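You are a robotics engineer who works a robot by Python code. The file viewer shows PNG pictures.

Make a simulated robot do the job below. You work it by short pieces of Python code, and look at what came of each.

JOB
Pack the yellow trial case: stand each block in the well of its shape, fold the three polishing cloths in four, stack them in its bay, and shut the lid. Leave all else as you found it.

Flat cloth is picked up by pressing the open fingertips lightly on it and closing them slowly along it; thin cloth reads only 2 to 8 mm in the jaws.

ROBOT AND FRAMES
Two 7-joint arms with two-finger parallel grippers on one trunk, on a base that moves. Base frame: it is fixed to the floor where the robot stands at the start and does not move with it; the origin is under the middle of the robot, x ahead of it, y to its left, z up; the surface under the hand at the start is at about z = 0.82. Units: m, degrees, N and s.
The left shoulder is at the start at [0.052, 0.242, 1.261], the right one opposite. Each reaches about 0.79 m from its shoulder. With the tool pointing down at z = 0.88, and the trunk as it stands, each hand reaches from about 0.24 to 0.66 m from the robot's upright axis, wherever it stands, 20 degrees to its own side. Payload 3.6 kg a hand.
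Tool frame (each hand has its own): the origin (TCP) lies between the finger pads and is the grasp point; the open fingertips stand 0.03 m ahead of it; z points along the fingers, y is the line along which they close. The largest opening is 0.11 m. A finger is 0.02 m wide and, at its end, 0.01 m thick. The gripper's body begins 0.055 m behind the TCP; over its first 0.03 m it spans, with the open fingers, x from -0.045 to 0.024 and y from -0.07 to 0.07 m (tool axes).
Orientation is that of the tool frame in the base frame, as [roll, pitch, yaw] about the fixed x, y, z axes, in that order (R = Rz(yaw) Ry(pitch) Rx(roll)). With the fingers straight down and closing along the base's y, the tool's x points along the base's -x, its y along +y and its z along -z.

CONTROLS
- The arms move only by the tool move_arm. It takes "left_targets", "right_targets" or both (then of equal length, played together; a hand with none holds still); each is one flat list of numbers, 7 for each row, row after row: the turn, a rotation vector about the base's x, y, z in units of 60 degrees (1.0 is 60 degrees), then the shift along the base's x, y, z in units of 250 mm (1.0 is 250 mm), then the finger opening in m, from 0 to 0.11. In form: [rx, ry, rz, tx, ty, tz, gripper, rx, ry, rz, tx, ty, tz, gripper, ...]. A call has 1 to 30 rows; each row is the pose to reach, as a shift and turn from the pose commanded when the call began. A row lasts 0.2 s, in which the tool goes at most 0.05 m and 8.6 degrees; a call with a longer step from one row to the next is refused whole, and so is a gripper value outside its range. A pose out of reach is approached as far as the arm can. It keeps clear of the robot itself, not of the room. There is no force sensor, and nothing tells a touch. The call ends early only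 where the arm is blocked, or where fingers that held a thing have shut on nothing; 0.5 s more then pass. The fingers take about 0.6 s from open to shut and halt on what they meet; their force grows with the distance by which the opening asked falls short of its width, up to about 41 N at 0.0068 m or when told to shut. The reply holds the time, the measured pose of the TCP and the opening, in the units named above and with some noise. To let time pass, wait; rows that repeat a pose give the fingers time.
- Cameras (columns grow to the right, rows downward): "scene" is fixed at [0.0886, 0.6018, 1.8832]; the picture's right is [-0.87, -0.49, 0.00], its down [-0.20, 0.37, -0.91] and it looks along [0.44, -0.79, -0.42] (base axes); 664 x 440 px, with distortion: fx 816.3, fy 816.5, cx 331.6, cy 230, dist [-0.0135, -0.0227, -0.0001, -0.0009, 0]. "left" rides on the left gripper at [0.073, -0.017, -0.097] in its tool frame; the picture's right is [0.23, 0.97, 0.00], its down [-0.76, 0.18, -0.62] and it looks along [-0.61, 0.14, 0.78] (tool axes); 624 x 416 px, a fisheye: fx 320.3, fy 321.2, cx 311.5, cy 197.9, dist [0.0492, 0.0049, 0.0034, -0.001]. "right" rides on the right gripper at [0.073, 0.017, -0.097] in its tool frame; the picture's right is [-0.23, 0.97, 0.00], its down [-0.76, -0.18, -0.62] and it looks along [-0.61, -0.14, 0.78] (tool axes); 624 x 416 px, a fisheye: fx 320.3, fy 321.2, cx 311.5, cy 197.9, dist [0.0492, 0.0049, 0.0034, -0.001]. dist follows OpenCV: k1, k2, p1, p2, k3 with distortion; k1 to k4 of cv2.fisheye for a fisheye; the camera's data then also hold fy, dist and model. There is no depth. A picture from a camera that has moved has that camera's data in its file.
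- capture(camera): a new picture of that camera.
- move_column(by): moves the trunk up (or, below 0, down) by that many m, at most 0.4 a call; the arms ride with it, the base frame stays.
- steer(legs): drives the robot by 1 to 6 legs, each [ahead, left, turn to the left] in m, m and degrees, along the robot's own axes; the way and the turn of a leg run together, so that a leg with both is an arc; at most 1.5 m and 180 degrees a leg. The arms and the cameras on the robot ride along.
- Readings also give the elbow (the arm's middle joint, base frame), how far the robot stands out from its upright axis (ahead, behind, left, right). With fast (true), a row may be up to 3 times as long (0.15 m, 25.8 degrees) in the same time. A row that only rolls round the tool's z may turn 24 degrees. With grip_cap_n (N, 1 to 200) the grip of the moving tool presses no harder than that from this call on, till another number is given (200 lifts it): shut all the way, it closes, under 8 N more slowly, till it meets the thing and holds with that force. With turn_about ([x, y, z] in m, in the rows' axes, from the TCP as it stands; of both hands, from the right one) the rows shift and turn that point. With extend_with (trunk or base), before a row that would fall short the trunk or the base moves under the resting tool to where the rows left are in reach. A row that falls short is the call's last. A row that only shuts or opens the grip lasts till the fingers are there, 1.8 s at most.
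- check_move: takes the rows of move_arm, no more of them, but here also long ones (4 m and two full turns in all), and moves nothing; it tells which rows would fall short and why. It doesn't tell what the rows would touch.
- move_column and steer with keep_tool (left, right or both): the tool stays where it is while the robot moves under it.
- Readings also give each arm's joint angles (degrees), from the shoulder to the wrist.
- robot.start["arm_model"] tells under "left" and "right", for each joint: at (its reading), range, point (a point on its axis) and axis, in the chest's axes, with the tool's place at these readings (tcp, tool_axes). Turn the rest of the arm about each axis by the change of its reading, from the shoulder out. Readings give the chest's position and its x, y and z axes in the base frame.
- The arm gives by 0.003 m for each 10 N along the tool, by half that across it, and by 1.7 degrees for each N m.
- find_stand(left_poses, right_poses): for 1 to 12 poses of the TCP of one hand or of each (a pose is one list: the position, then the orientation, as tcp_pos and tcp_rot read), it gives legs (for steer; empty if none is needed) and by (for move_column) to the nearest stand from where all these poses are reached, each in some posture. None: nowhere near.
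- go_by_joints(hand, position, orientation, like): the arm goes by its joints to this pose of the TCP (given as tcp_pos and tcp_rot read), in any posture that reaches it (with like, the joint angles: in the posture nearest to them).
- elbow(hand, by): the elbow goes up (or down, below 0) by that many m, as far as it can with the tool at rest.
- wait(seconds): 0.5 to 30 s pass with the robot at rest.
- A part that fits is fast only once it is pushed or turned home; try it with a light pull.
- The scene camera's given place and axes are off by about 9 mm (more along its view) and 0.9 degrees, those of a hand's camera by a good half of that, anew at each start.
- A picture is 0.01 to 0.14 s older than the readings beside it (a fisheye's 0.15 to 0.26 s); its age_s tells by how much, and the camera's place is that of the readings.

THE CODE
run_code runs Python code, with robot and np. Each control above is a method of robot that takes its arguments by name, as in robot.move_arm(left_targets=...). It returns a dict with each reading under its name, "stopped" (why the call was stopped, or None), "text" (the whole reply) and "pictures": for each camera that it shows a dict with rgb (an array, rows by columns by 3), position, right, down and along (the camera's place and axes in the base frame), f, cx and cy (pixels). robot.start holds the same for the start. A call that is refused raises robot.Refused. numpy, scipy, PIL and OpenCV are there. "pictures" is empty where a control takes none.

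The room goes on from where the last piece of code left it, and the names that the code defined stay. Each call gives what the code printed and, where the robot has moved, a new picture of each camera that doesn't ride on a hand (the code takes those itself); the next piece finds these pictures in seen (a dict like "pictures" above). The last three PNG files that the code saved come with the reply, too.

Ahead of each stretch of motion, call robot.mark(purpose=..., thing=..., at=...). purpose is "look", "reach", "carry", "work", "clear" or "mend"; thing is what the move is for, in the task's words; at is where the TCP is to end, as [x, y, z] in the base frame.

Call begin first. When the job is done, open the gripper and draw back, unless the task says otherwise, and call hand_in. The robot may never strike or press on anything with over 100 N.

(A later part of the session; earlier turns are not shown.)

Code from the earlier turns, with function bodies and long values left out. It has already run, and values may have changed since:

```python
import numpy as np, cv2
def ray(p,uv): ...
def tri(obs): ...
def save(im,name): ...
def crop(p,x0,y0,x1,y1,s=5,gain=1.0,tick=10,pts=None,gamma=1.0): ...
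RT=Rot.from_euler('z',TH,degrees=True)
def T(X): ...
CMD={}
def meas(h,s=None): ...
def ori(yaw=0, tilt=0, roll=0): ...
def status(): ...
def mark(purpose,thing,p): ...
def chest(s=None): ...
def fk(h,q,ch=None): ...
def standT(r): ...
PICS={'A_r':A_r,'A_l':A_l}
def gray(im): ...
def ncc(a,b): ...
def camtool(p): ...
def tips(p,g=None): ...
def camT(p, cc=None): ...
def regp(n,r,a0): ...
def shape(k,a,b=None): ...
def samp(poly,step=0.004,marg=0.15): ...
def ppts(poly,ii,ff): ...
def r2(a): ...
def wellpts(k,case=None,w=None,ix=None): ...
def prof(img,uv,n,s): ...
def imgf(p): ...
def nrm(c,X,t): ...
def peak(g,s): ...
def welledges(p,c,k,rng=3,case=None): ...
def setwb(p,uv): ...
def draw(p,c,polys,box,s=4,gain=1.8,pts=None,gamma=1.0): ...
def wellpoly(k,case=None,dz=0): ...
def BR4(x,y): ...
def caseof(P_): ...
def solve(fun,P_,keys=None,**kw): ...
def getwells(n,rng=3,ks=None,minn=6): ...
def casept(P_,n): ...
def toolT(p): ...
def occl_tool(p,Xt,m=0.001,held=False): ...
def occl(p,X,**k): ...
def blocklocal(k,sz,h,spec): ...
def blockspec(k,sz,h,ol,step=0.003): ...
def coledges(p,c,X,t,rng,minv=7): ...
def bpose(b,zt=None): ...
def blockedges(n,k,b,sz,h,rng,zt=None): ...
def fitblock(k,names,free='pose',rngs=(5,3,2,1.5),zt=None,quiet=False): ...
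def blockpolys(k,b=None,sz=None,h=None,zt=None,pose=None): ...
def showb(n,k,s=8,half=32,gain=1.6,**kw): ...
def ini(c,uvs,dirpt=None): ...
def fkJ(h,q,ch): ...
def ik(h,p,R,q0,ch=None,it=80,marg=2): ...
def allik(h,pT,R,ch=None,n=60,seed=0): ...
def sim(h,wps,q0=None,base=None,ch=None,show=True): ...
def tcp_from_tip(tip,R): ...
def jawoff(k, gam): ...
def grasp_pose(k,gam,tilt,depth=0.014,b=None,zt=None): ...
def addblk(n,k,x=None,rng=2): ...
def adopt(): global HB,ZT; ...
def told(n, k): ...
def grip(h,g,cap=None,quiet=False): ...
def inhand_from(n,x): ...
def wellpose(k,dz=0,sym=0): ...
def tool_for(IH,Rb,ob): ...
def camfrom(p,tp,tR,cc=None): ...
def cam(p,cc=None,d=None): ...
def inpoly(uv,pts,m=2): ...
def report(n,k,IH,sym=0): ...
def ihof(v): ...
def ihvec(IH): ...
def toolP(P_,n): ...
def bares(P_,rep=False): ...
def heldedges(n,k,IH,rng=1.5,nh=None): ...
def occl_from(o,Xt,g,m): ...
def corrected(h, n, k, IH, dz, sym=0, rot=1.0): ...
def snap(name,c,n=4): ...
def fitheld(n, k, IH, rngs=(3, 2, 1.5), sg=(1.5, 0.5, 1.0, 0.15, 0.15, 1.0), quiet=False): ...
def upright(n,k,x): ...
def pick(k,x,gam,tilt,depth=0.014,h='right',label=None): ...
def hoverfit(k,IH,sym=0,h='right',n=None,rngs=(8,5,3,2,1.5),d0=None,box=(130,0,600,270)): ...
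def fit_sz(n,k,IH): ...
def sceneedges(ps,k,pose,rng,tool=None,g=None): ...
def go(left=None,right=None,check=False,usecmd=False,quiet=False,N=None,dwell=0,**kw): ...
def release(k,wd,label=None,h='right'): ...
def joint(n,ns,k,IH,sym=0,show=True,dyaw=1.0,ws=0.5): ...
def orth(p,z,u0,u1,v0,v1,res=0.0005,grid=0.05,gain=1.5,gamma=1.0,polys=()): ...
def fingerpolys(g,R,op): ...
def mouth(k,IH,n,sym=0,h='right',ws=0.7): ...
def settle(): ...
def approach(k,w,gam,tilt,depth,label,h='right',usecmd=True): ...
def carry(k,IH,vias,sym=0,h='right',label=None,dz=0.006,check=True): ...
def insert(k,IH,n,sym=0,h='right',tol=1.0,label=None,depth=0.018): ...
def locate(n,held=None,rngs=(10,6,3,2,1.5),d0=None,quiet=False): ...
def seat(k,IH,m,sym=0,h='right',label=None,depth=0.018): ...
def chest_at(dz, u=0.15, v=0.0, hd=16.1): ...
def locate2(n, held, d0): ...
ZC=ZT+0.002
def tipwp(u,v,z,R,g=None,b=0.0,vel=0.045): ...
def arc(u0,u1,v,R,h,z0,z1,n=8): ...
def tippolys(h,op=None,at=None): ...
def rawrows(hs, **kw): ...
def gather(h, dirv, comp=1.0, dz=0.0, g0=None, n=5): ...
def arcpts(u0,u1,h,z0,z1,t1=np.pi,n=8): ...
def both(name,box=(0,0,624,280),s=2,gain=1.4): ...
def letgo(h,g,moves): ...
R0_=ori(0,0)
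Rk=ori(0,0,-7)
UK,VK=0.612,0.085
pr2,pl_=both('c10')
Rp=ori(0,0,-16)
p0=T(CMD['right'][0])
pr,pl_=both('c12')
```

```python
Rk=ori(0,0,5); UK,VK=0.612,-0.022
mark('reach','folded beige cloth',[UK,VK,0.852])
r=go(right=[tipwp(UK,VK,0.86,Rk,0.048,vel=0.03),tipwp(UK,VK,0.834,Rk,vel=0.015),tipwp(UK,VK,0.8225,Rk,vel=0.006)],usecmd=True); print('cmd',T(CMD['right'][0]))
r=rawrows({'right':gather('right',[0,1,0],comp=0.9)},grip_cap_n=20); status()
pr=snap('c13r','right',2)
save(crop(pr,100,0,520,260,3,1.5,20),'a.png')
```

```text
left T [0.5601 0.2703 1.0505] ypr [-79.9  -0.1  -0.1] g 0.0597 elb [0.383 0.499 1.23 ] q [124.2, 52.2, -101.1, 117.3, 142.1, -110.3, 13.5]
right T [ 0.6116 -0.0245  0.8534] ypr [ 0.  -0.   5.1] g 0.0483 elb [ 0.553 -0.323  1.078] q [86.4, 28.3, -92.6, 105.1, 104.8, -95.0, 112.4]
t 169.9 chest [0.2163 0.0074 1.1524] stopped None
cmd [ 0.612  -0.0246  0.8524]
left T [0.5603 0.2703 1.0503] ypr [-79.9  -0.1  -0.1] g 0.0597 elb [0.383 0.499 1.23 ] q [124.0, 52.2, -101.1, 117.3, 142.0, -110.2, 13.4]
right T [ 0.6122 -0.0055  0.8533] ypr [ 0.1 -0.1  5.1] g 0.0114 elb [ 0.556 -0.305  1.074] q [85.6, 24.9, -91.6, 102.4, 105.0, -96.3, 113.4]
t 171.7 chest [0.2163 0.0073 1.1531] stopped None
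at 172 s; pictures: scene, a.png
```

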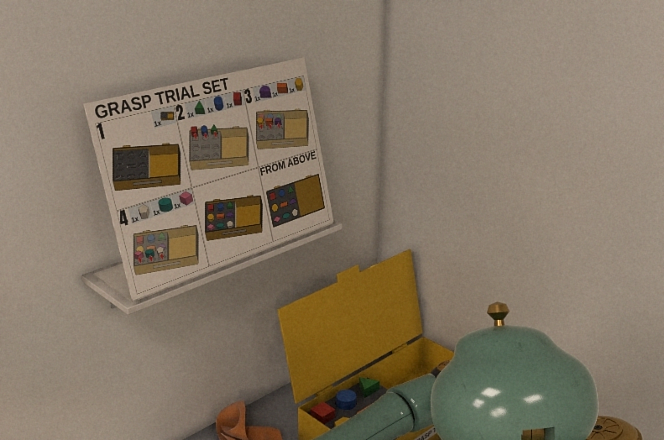

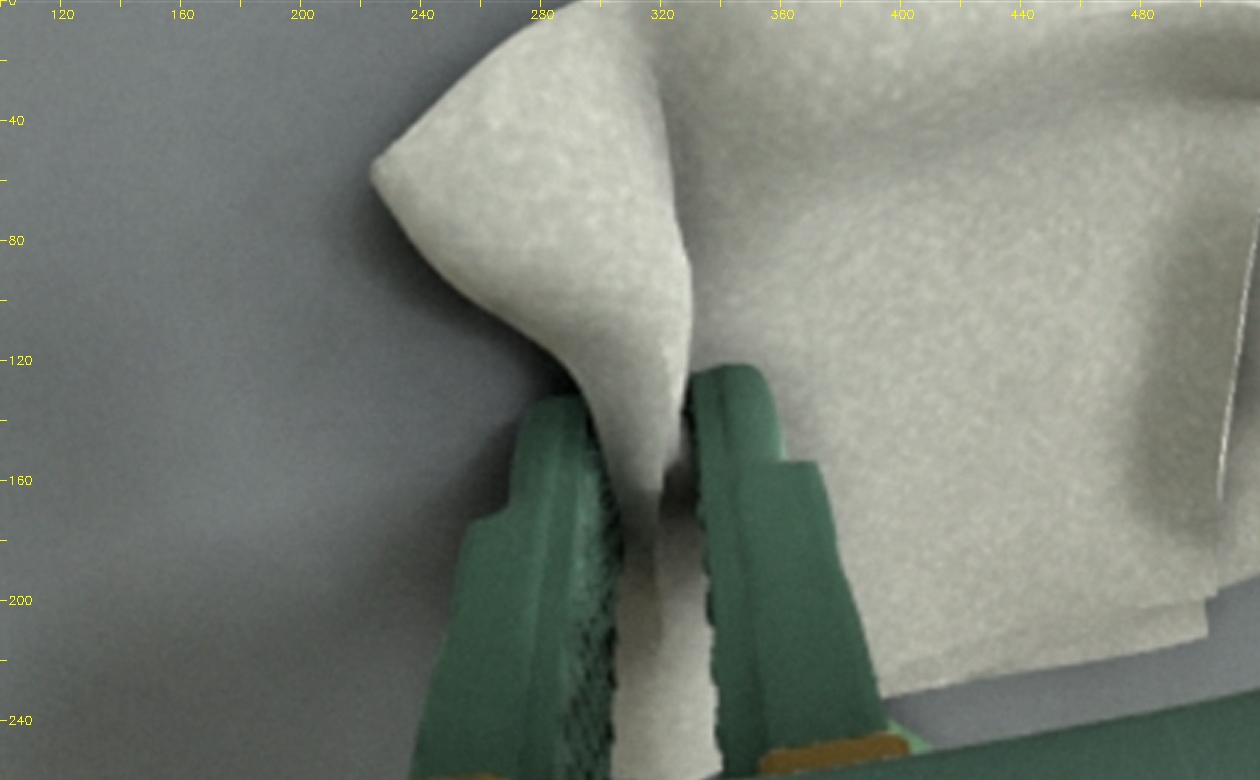

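```python
mark('carry','folded beige cloth',[0.62,0.0,1.02])
r=go(right=[tipwp(UK,0.005,0.87,ori(0,0,3),b=0.02,vel=0.025),tipwp(UK,0.025,0.92,R0_,b=0.02,vel=0.03),tipwp(0.62,0.0,0.99,R0_,vel=0.03)],usecmd=True); settle()
pr,pl_=both('c14')
```

```text
left T [0.5609 0.2704 1.0499] ypr [-79.9  -0.1  -0.2] g 0.0597 elb [0.383 0.499 1.231] q [123.8, 52.2, -101.1, 117.3, 141.8, -110.1, 13.4]
right T [ 0.6202 -0.0002  1.0191] ypr [ 0.1 -0.1  0.2] g 0.0034 elb [ 0.566 -0.285  1.197] q [109.0, 21.3, -89.9, 100.2, 135.0, -111.6, 121.4]
t 173.9 chest [0.2168 0.0074 1.1541] stopped None
at 175 s; pictures: scene, b.png
```

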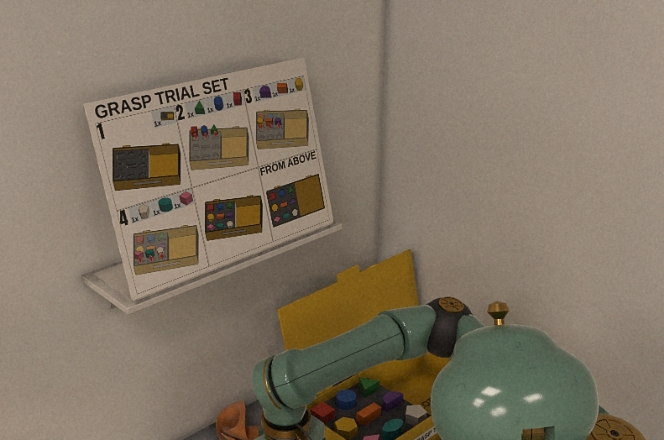

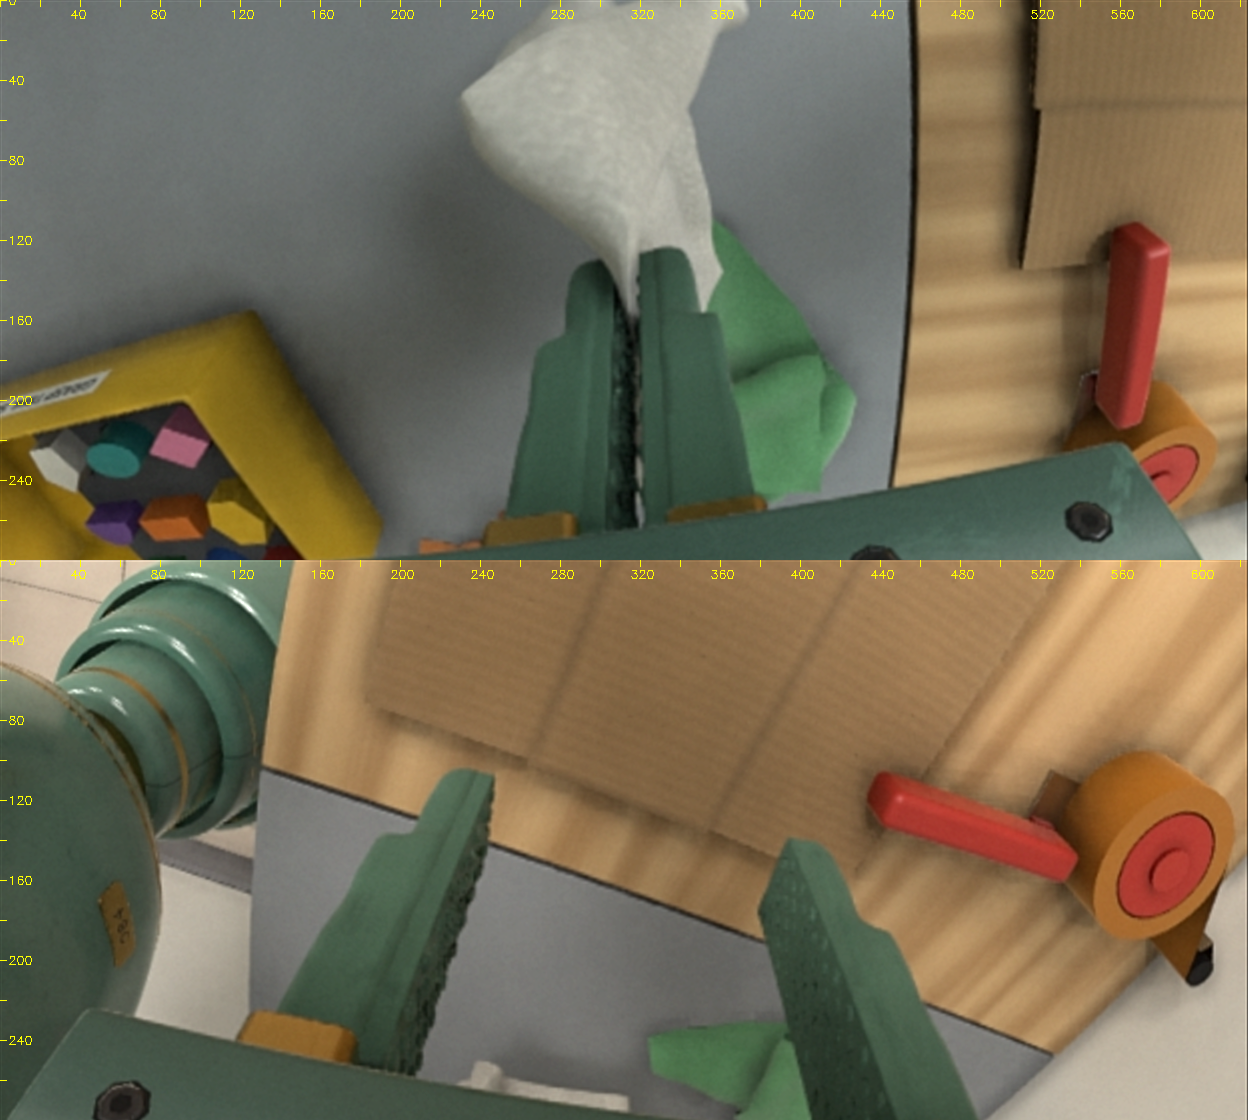

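```python
VB=-0.512
wcar=[tipwp(0.66,-0.27,1.035,ori(-45,0),b=0.1),tipwp(0.775,VB,1.02,ori(-90,0,12))]
wlay=[tipwp(0.81,VB,0.935,ori(-90,0,22)),tipwp(0.775,VB,0.885,ori(-90,0,20)),tipwp(0.73,VB,0.842,ori(-90,0,10))]
ok=go(right=wcar+wlay,check=True); sim('right',wcar); sim('right',wcar+wlay[:1]); sim('right',wcar+wlay)
if ok:
    mark('carry','folded beige cloth',wcar[-1]['p'])
    r=go(right=wcar,usecmd=True); settle()
    pr=snap('c15r','right',4); ps=snap('c15s','scene',6)
    save(crop(pr,0,0,624,280,2,1.5,20),'b.png'); save(crop(ps,330,240,530,440,5,1.6),'c.png')
```

```text
19 rows: every row is in reach
sim err 0.0001 q [ 114.   64.  -94.   58.  125. -106.  123.] elbow [ 0.445 -0.482  1.186] min v -0.494
sim err 0.0 q [101.  67. -93.  62. 113. -77. 113.] elbow [ 0.439 -0.489  1.151] min v -0.494
sim err 0.0001 q [ 93.  72. -98.  71. 114. -77. 116.] elbow [ 0.412 -0.505  1.132] min v -0.505
left T [0.5608 0.2703 1.0502] ypr [-79.9  -0.1  -0.1] g 0.0597 elb [0.383 0.499 1.231] q [123.8, 52.2, -101.1, 117.3, 141.8, -110.1, 13.4]
right T [ 0.7683 -0.5127  1.0478] ypr [-89.8  -0.1  11.9] g 0.0034 elb [ 0.445 -0.482  1.185] q [113.3, 64.6, -93.6, 58.3, 124.6, -106.6, 123.3]
t 179.0 chest [0.2167 0.0071 1.1539] stopped None
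at 180 s; pictures: scene, b.png, c.png
```

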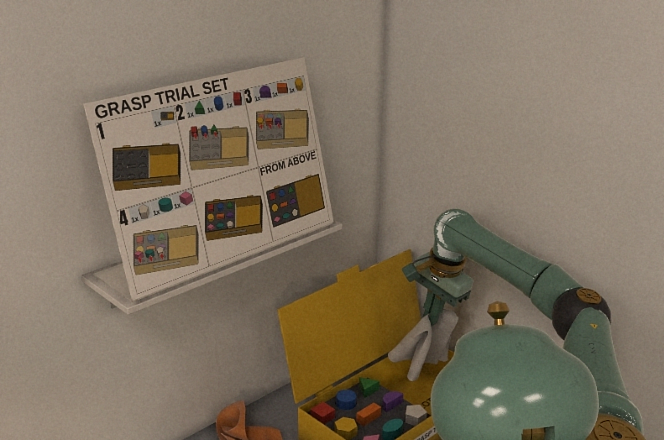

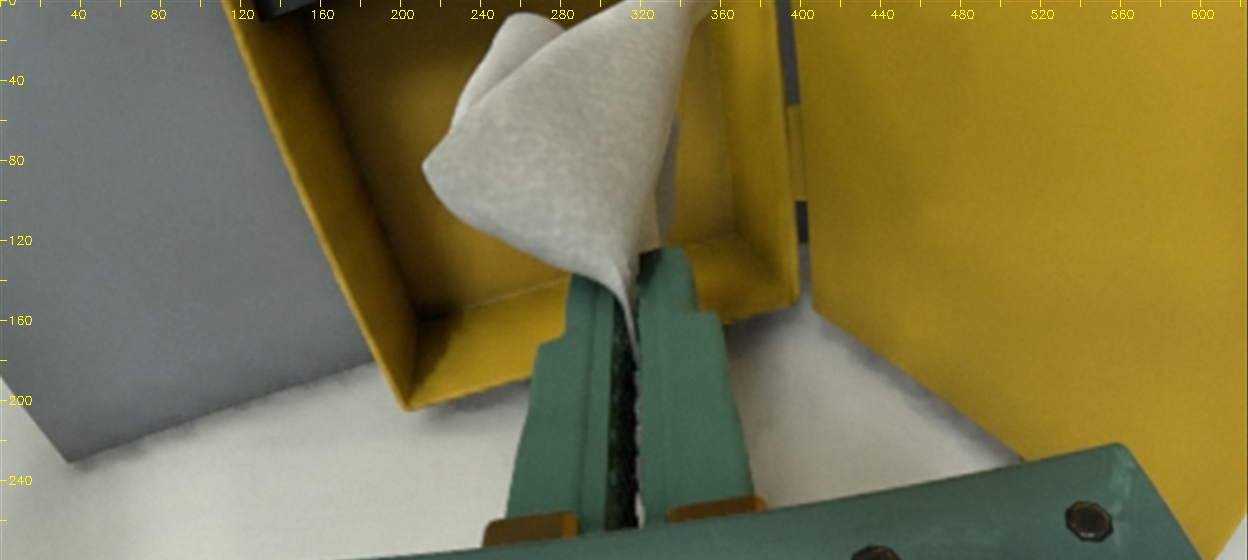

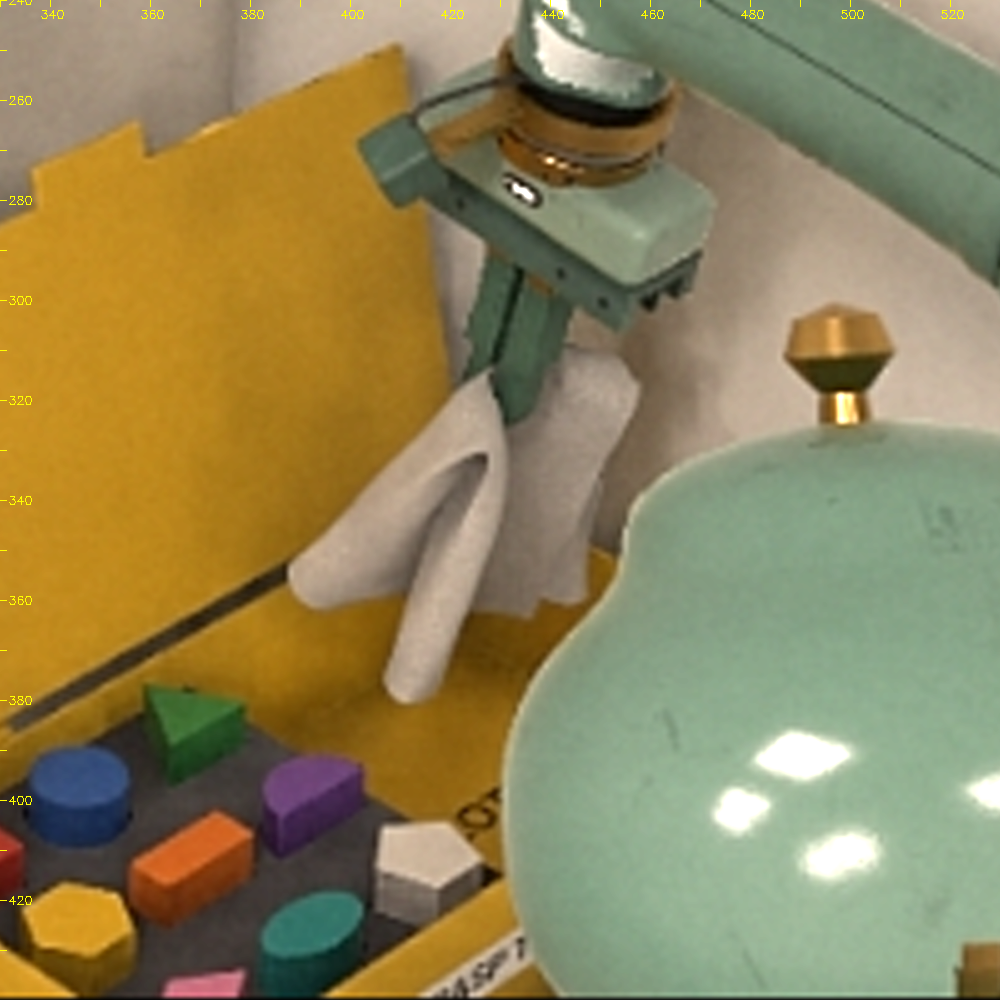

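```python
cs=cam(ps); cr=cam(pr)
print('tip',T(meas('right')[0])+(RT.inv()*meas('right')[1]).apply([0,0,0.03]))
print('lower tube end',tri([(cs,(412,378)),(cr,(261,10))]))
print('ear',tri([(cs,(428,331)),(cr,(212,82))]))
def onv(c,uv,v):
    r_=ray(c,uv); return c['position']+r_*(v-c['position'][1])/r_[1]
for uv in [(391,358),(412,378)]: print(uv,[onv(cs,uv,v) for v in (-0.44,-0.46)])
for uv in [(446,360),(436,362),(457,319)]: print(uv,[onv(cs,uv,v) for v in (-0.56,-0.58)])
```

```text
tip [ 0.7746 -0.5122  1.0185]
lower tube end (array([ 0.7703, -0.4577,  0.9085]), [array([-0., -0.]), array([-0.1,  0.1])])
ear (array([ 0.7442, -0.4682,  1.027 ]), [array([ 1.1, -0.3]), array([ 2.3, -5.5])])
(391, 358) [array([ 0.8126, -0.44  ,  0.9435]), array([ 0.8298, -0.46  ,  0.9256])]
(412, 378) [array([ 0.756 , -0.44  ,  0.9247]), array([ 0.7721, -0.46  ,  0.9064])]
(446, 360) [array([ 0.7658, -0.56  ,  0.9055]), array([ 0.7804, -0.58  ,  0.8887])]
(436, 362) [array([ 0.791 , -0.56  ,  0.8878]), array([ 0.8061, -0.58  ,  0.8708])]
(457, 319) [array([ 0.7473, -0.56  ,  1.013 ]), array([ 0.7616, -0.58  ,  0.9982])]
at 180 s; pictures: none, as the robot has not moved
```

```python
VB=-0.511
wlay=[tipwp(0.802,VB,0.975,ori(-90,0,14),b=0.015,vel=0.025),tipwp(0.828,VB,0.94,ori(-90,0,19),b=0.008,vel=0.02),tipwp(0.80,VB,0.913,ori(-90,0,20),b=0.015,vel=0.02),tipwp(0.762,VB,0.875,ori(-90,0,18),b=0.015,vel=0.02),tipwp(0.732,VB,0.845,ori(-90,0,13),vel=0.015)]
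if go(right=wlay,check=True):
    mark('carry','folded beige cloth',wlay[-1]['p'])
    r=go(right=wlay,usecmd=True); settle()
    pr=snap('c16r','right',4); ps=snap('c16s','scene',6)
    save(crop(pr,0,0,624,280,2,1.7,20),'b.png'); save(crop(ps,330,280,530,440,5,1.6),'c.png')
```

```text
13 rows: every row is in reach
left T [0.5607 0.2702 1.0502] ypr [-79.9  -0.1  -0.1] g 0.0597 elb [0.383 0.499 1.231] q [123.8, 52.2, -101.1, 117.3, 141.8, -110.1, 13.4]
right T [ 0.7256 -0.5116  0.8723] ypr [-89.8  -0.1  12.9] g 0.0034 elb [ 0.402 -0.51   1.128] q [90.0, 74.3, -94.1, 73.8, 110.7, -74.1, 116.5]
t 182.9 chest [0.2167 0.0071 1.1539] stopped None
at 183 s; pictures: scene, b.png, c.png
```

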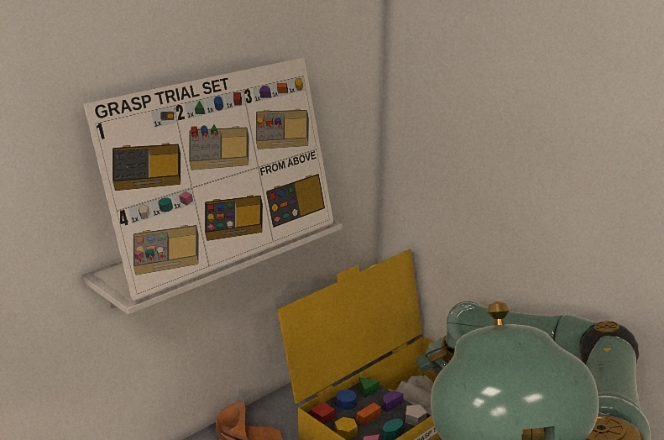

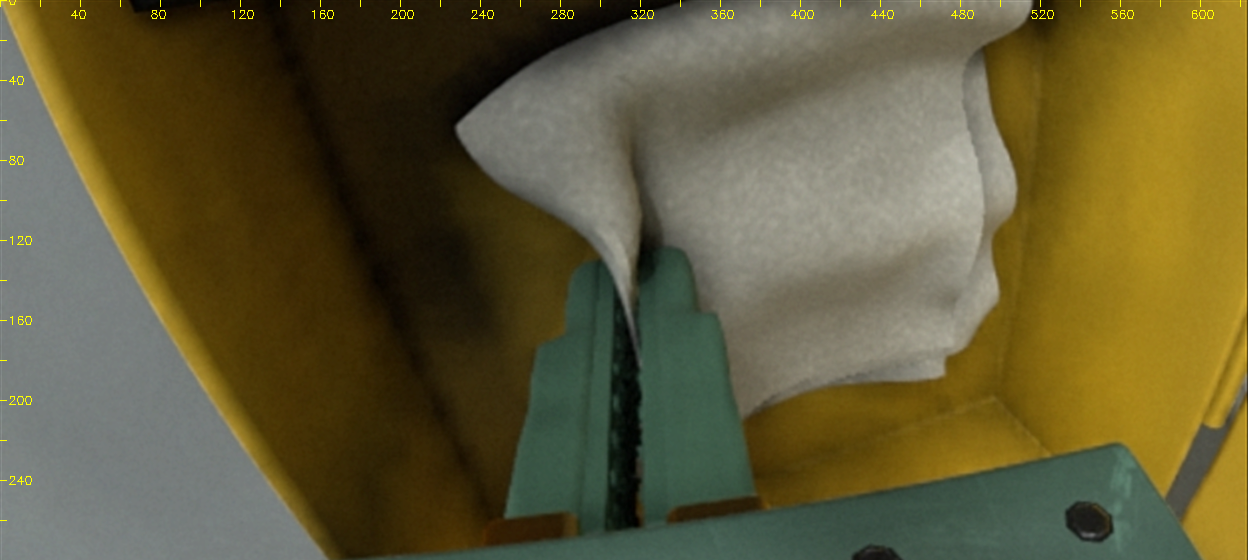

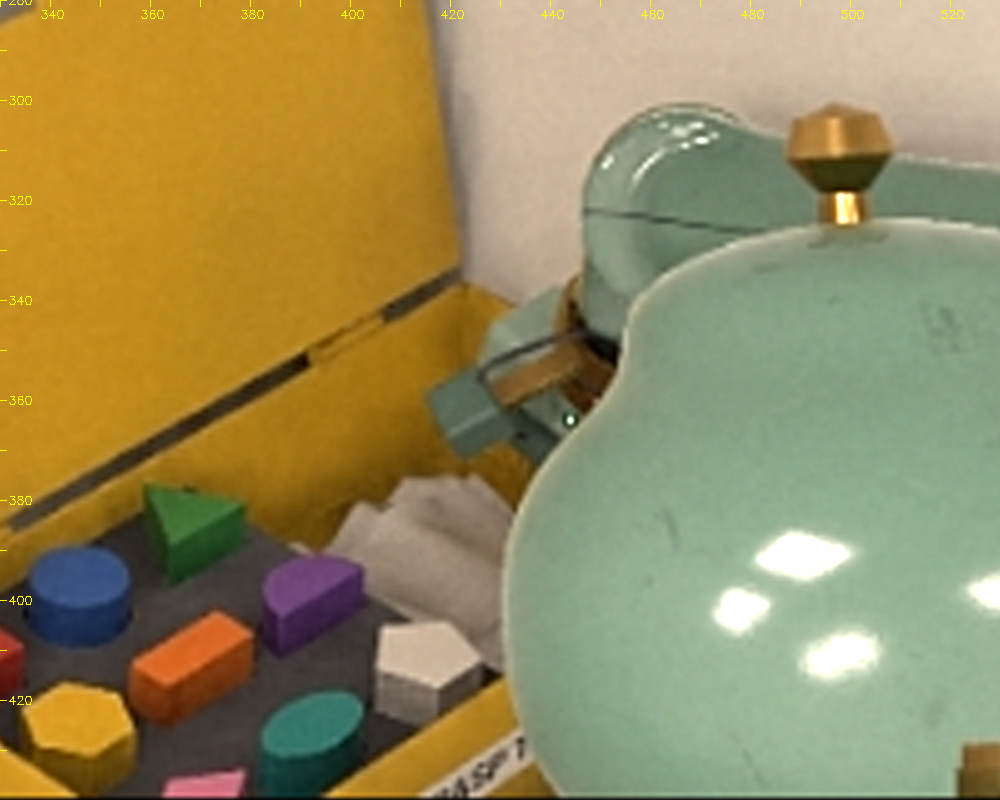

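```python
mark('clear','folded beige cloth',[0.75,VB,0.97])
def trow(u,v,z,R,g): return (tcp_from_tip([u,v,z],R),R,g)
rows=[trow(0.729,VB,0.839,ori(-90,0,12),0.0),trow(0.729,VB,0.839,ori(-90,0,12),0.024),trow(0.728,VB,0.84,ori(-90,0,10),0.024),trow(0.722,VB,0.848,ori(-90,0,6),0.024),trow(0.716,VB,0.862,ori(-90,0,2),0.024),trow(0.716,VB,0.89,ori(-90,0,0),0.024),trow(0.725,VB+0.015,0.925,ori(-88,0,0),0.03),trow(0.73,VB+0.045,0.95,ori(-85,0,0),0.04)]
r=rawrows({'right':rows}); settle(); status()
pr=snap('c17r','right',4); ps=snap('c17s','scene',6)
save(crop(pr,0,0,624,280,2,1.7,20),'b.png'); save(crop(ps,330,280,530,440,5,1.6),'c.png')
save(orth(pr,0.832,0.65,0.89,-0.62,-0.40,res=0.0004,gain=1.7,grid=0.02),'a.png')
```

```text
left T [0.5607 0.2702 1.0502] ypr [-79.9  -0.1  -0.1] g 0.0597 elb [0.383 0.499 1.231] q [123.9, 52.2, -101.1, 117.3, 142.0, -110.2, 13.4]
right T [ 0.7302 -0.4665  0.9788] ypr [-85.   -0.    0.1] g 0.0403 elb [ 0.44  -0.487  1.164] q [106.9, 66.4, -96.2, 70.4, 128.2, -110.3, 130.7]
t 190.8 chest [0.2168 0.0072 1.1532] stopped None
at 191 s; pictures: scene, b.png, c.png, a.png
```

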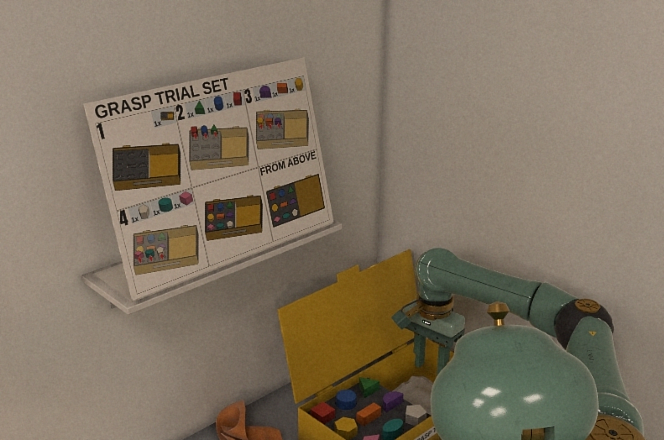

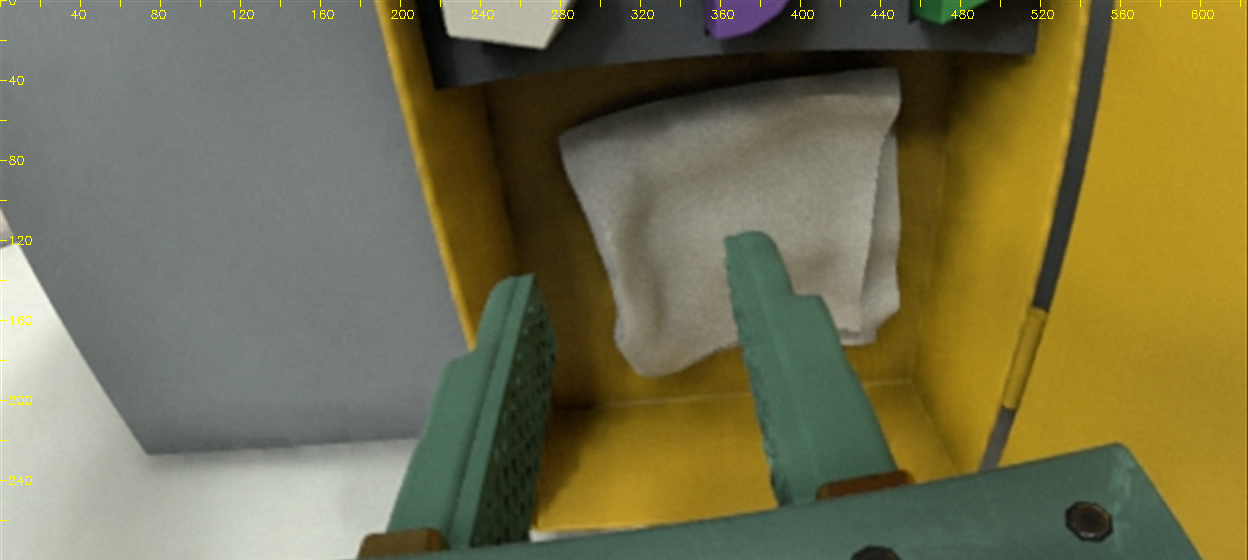

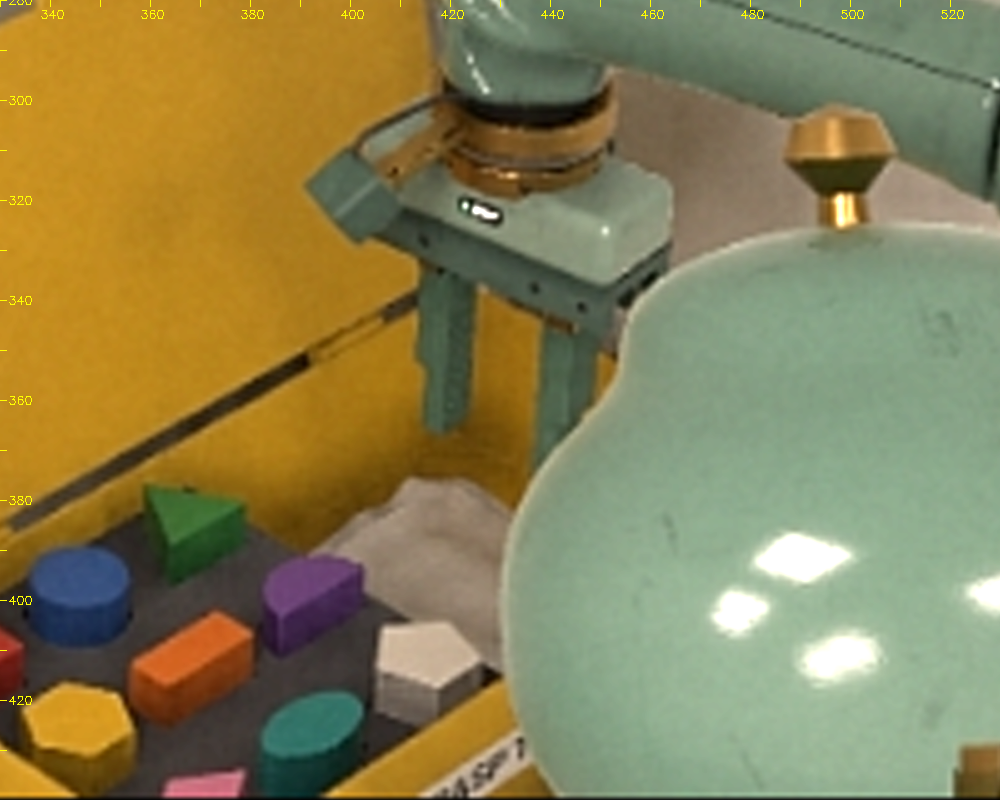

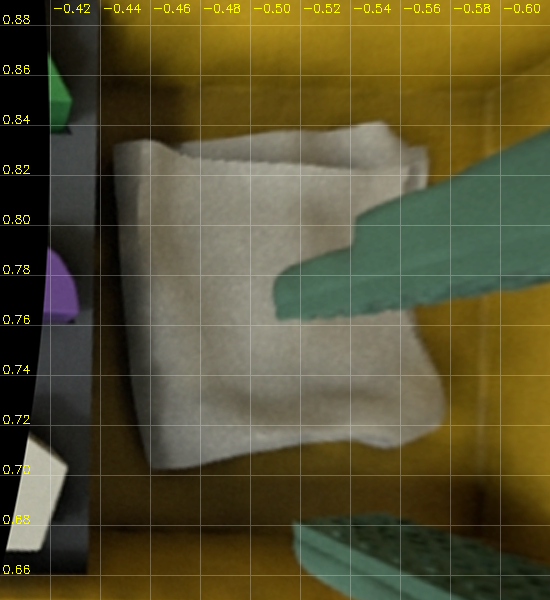

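```python
a=crop(PICS['c3l'],370,115,624,285,4,1.7); b=crop(PICS['c4l'],335,90,589,270,4,1.7)
save(np.vstack([a,b]),'a.png')
save(np.vstack([crop(PICS['b0'],455,0,624,140,6,1.7),crop(PICS['B_l'],140,120,309,240,6,1.6)]),'b.png')
save(np.vstack([crop(PICS['orange_pre'],350,0,600,100,5,1.7),crop(PICS['top2'],0,75,125,195,5,1.6,10).repeat(1,0) if False else np.hstack([crop(PICS['top2'],0,75,125,195,5,1.6),crop(PICS['c14r'],330,130,455,250,5,1.6)])]),'c.png')
```

```text
at 191 s; pictures: a.png, b.png, c.png
```

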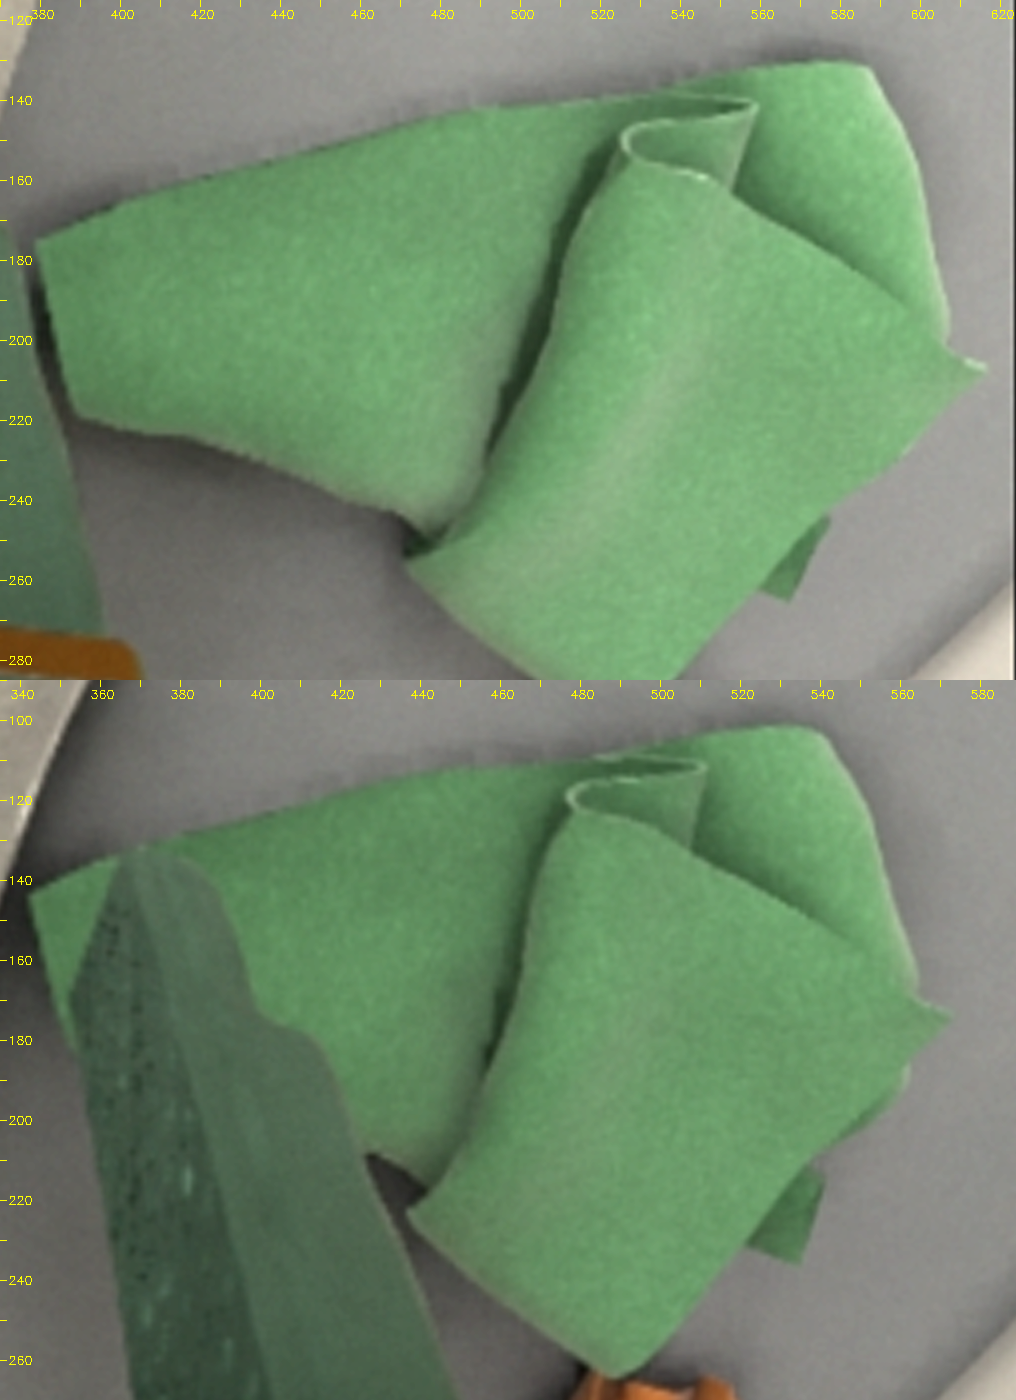

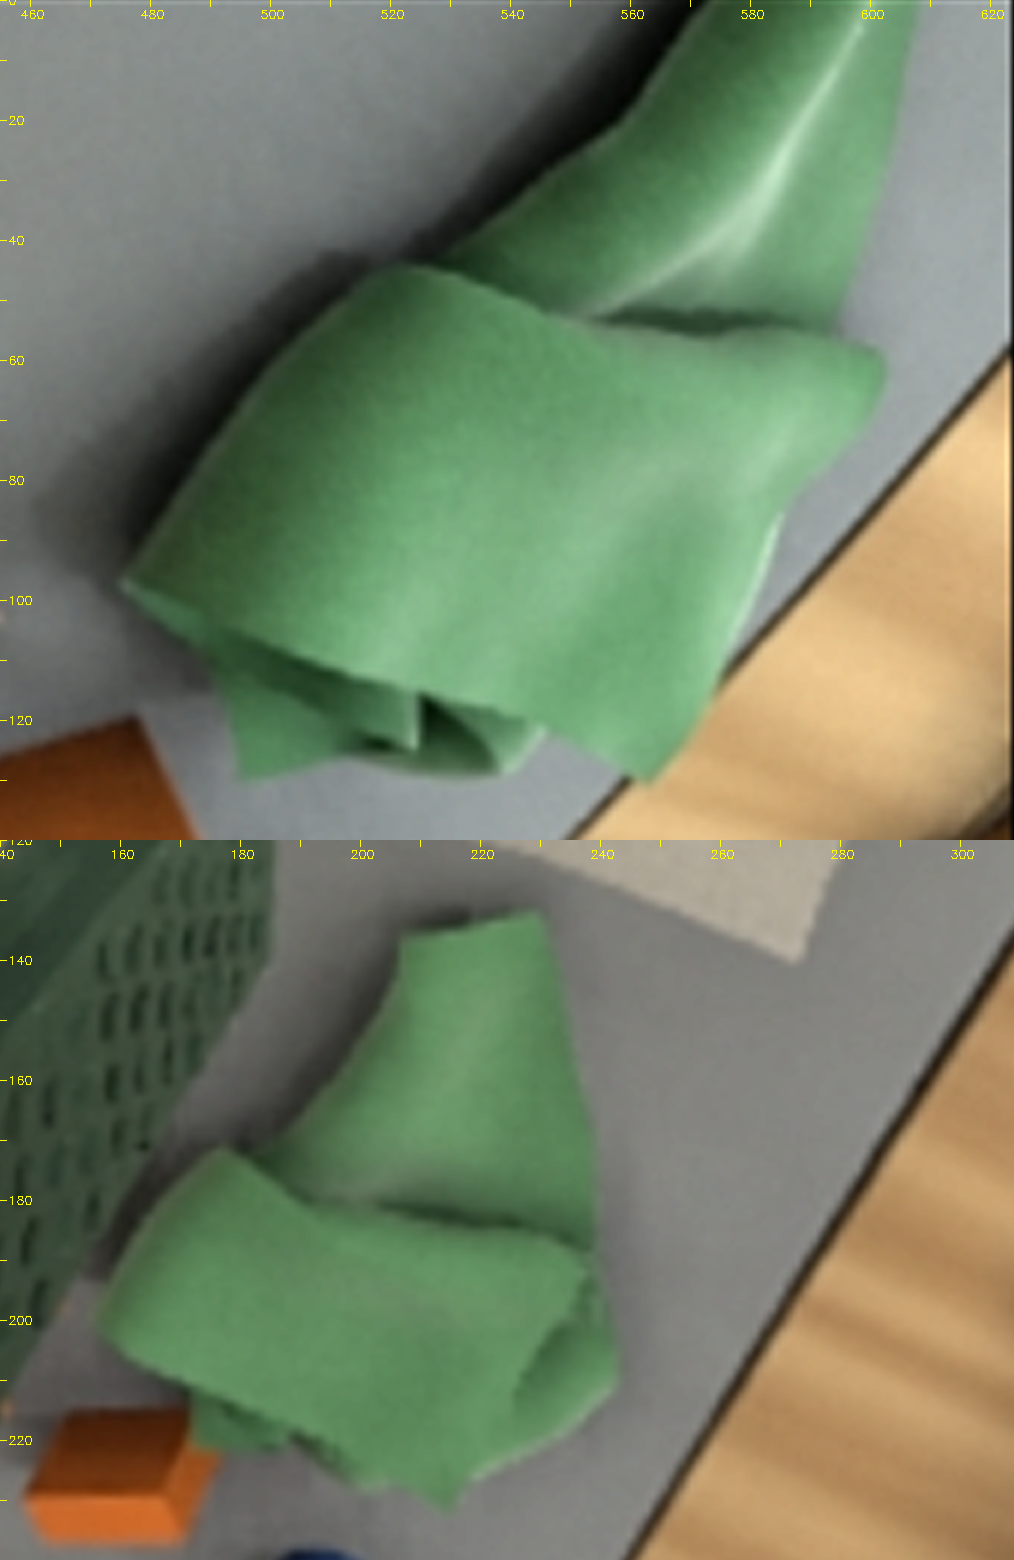

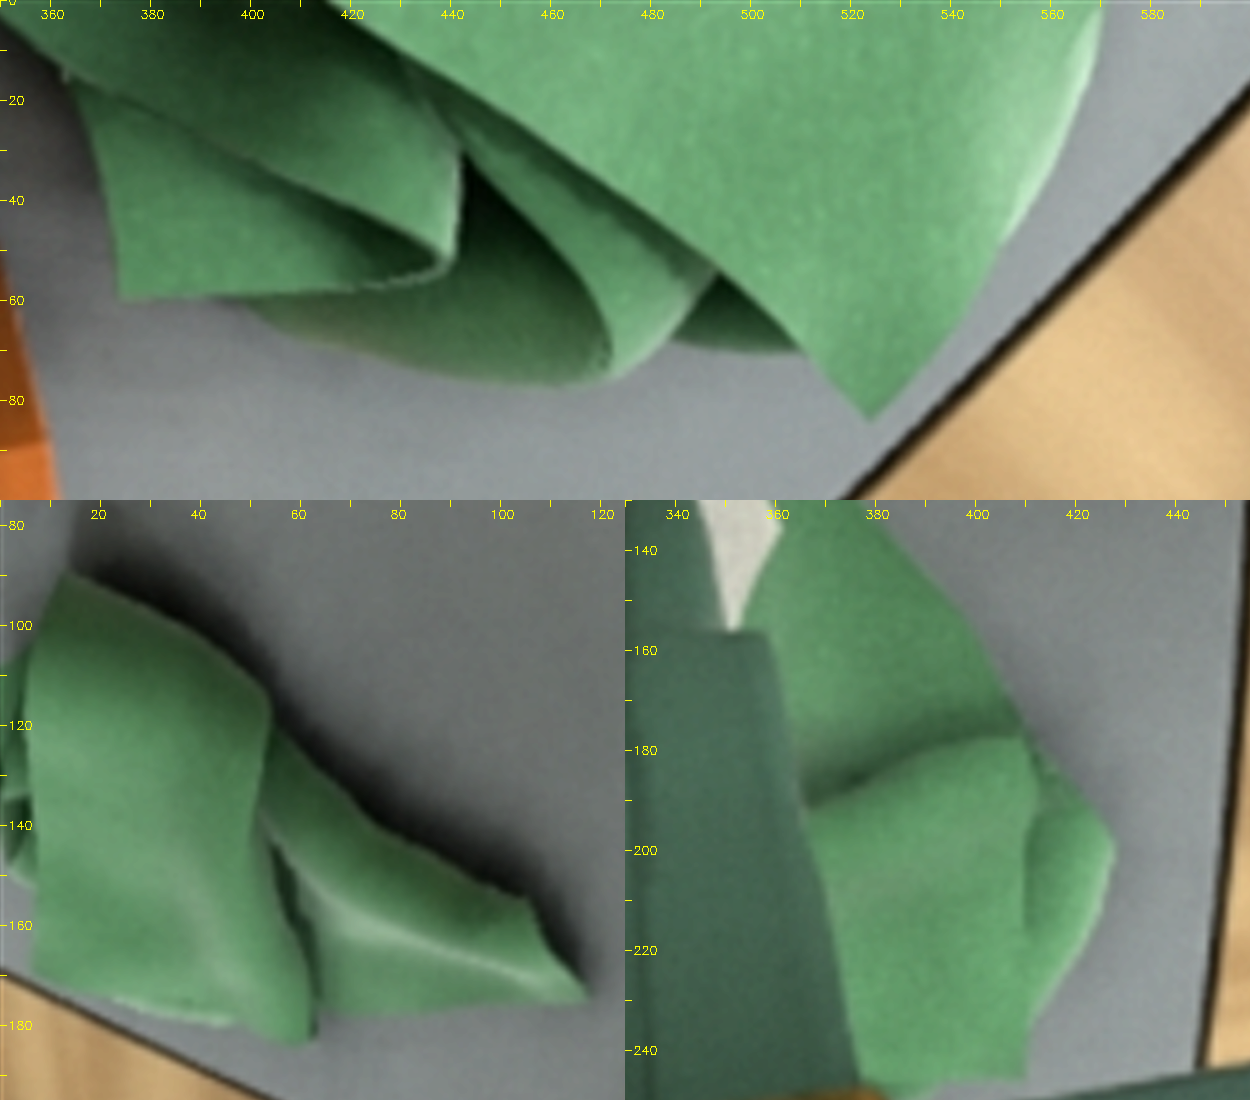

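```python
def triN(obs):
    X,res=tri([(cam(PICS[n]),uv) for n,uv in obs]); return np.round(X,4),[tuple(r_) for r_ in np.array(res).tolist()]
print('A',triN([('c3l',(379,175)),('c4l',(342,143)),('top2',(117,174)),('B_l',(229.5,132)),('c12r',(381,179.5))]))
print('A2 (curl)',triN([('top2',(105,154.5)),('B_l',(206.5,136)),('c12r',(347,212))]))
print('B',triN([('c3l',(616,207)),('c4l',(572,174)),('b0',(562.5,130.5)),('B_l',(214,232)),('orange_pre',(523.5,84))]))
print('C',triN([('c3l',(567,265)),('c4l',(535,236)),('b0',(495,130)),('orange_pre',(374,60))]))
print('pleat in',triN([('c3l',(559,141)),('c4l',(511.5,112))]),'pleat out',triN([('c3l',(525,150)),('c4l',(476.5,119)),('B_l',(236,190)),('b0',(602,60))]))
print('far right',triN([('b0',(475,97)),('B_l',(156,201)),('c4l',(490,264))]))
save(np.hstack([orth(PICS[n],z,0.64,0.92,-0.08,0.14,res=0.0005,gain=1.5,grid=0.02) for n,z in (('c4l',0.84),('b0',0.85),('c14r',0.84))]),'a.png')
```

```text
A (array([0.6801, 0.0291, 0.8196]), [(4.5, 3.7), (4.3, 4.0), (2.5, 0.5), (1.1, -0.1), (0.2, -4.4)])
A2 (curl) (array([ 0.6999, -0.0006,  0.8266]), [(0.6, 0.0), (-0.5, 0.7), (0.1, -0.7)])
B (array([0.8437, 0.0702, 0.8574]), [(2.9, 2.8), (3.5, 2.9), (-1.2, -2.2), (1.7, -0.1), (-1.0, -5.7)])
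C (array([ 0.8729, -0.0031,  0.8423]), [(3.3, 0.8), (2.5, 1.2), (-0.3, -2.5), (-1.6, -6.0)])
pleat in (array([0.7874, 0.0882, 0.822 ]), [(-0.0, 0.0), (0.0, -0.0)]) pleat out (array([0.7593, 0.0761, 0.8325]), [(4.3, 4.7), (3.2, 3.9), (3.1, -1.3), (-1.1, -3.4)])
far right (array([ 0.8444, -0.0448,  0.8394]), [(1.2, 3.8), (-0.8, -2.0), (0.0, -1.7)])
at 191 s; pictures: a.png
```

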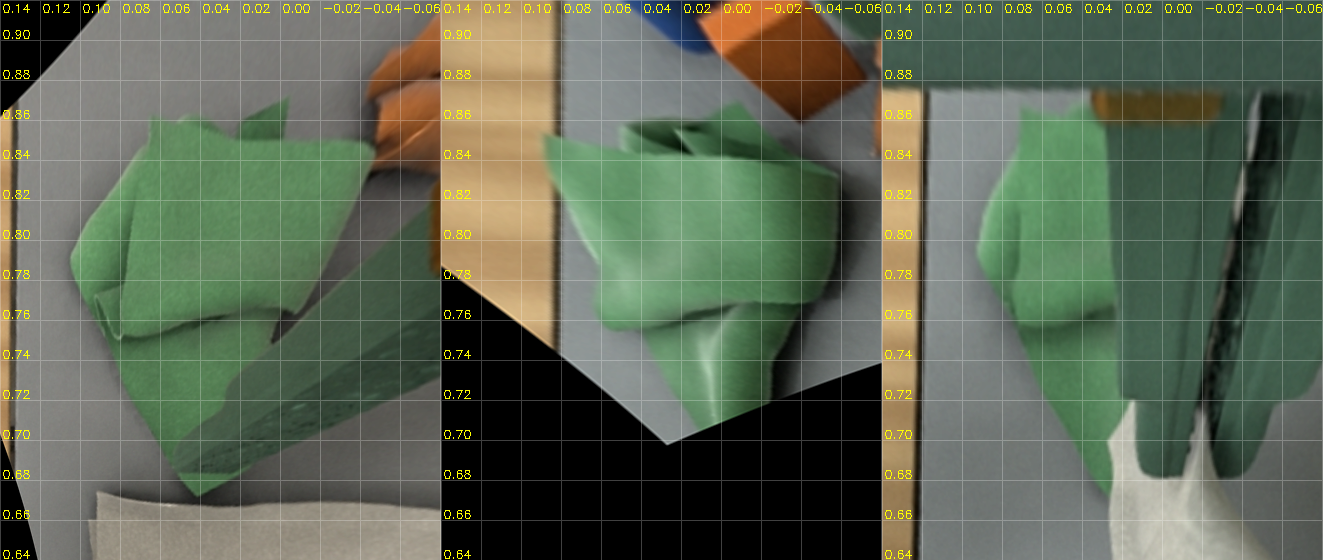

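```python
import inspect
status()
print(list(PICS.keys()))
```

```text
left T [0.5607 0.2702 1.0502] ypr [-79.9  -0.1  -0.1] g 0.0597 elb [0.383 0.499 1.231] q [123.9, 52.2, -101.1, 117.3, 142.0, -110.2, 13.4]
right T [ 0.7302 -0.4665  0.9788] ypr [-85.   -0.    0.1] g 0.0403 elb [ 0.44  -0.487  1.164] q [106.9, 66.4, -96.2, 70.4, 128.2, -110.3, 130.7]
t 190.8 chest [0.2168 0.0072 1.1532] stopped None
['A_r', 'A_l', 'B_r', 'B_l', 'B_s', 'A_s', 'g1', 'g1s', 'g2', 'g3', 'g3s', 'g4', 'g5', 'b0', 'b1', 'blue_held', 'blue_hov', 'blue_hovs', 'blue_mouth', 'blue_in', 'blue_in2', 'r1', 'red_held', 'red_hov', 'red_hovs', 'red_mouth', 'red_mouths', 'red_in', 'orange_pre', 'orange_held', 'orange_hov', 'orange_hovs', 'orange_mouth', 'orange_mouths', 'orange_in', 'purple_pre', 'purple_held', 'purple_hov', 'purple_hovs', 'purple_mouth', 'purple_mouths', 'purple_in', 'yellow_pre', 'yellow_held', 'yellow_hov', 'yellow_hovs', 'yellow_in', 'white_pre', 'white_held', 'white_hov', 'white_hovs', 'white_in', 'teal_pre', 'teal_held', 'teal_hov', 'teal_hovs', 'teal_in', 'top1', 'top1l', 'top2', 'pink_pre', 'pink_held', 'pink_hov', 'pink_hovs', 'pink_mouth', 'pink_in', 'c1r', 'c1l', 'c1s', 'c2r', 'c2l', 'c3r', 'c3l', 'c4r', 'c4l', 'c5r', 'c5l', 'c6r', 'c7r', 'c7l', 'c8r', 'c8l', 'c9r', 'c10r', 'c10l', 'c11r', 'c11l', 'c12r', 'c12l', 'c13r', 'c14r', 'c14l', 'c15r', 'c15s', 'c16r', 'c16s', 'c17r', 'c17s']
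at 191 s; pictures: none, as the robot has not moved
```

```python
a,b=both('d0',box=(0,0,624,416),s=1.6)
s=snap('d0s','scene',2)
save(crop(s,0,0,664,440,1.6,1.2,20),'s.png')
save(orth(b,0.835,0.55,1.0,-0.25,0.2,0.0005),'o.png')
```

```text
at 191 s; pictures: b.png, s.png, o.png
```

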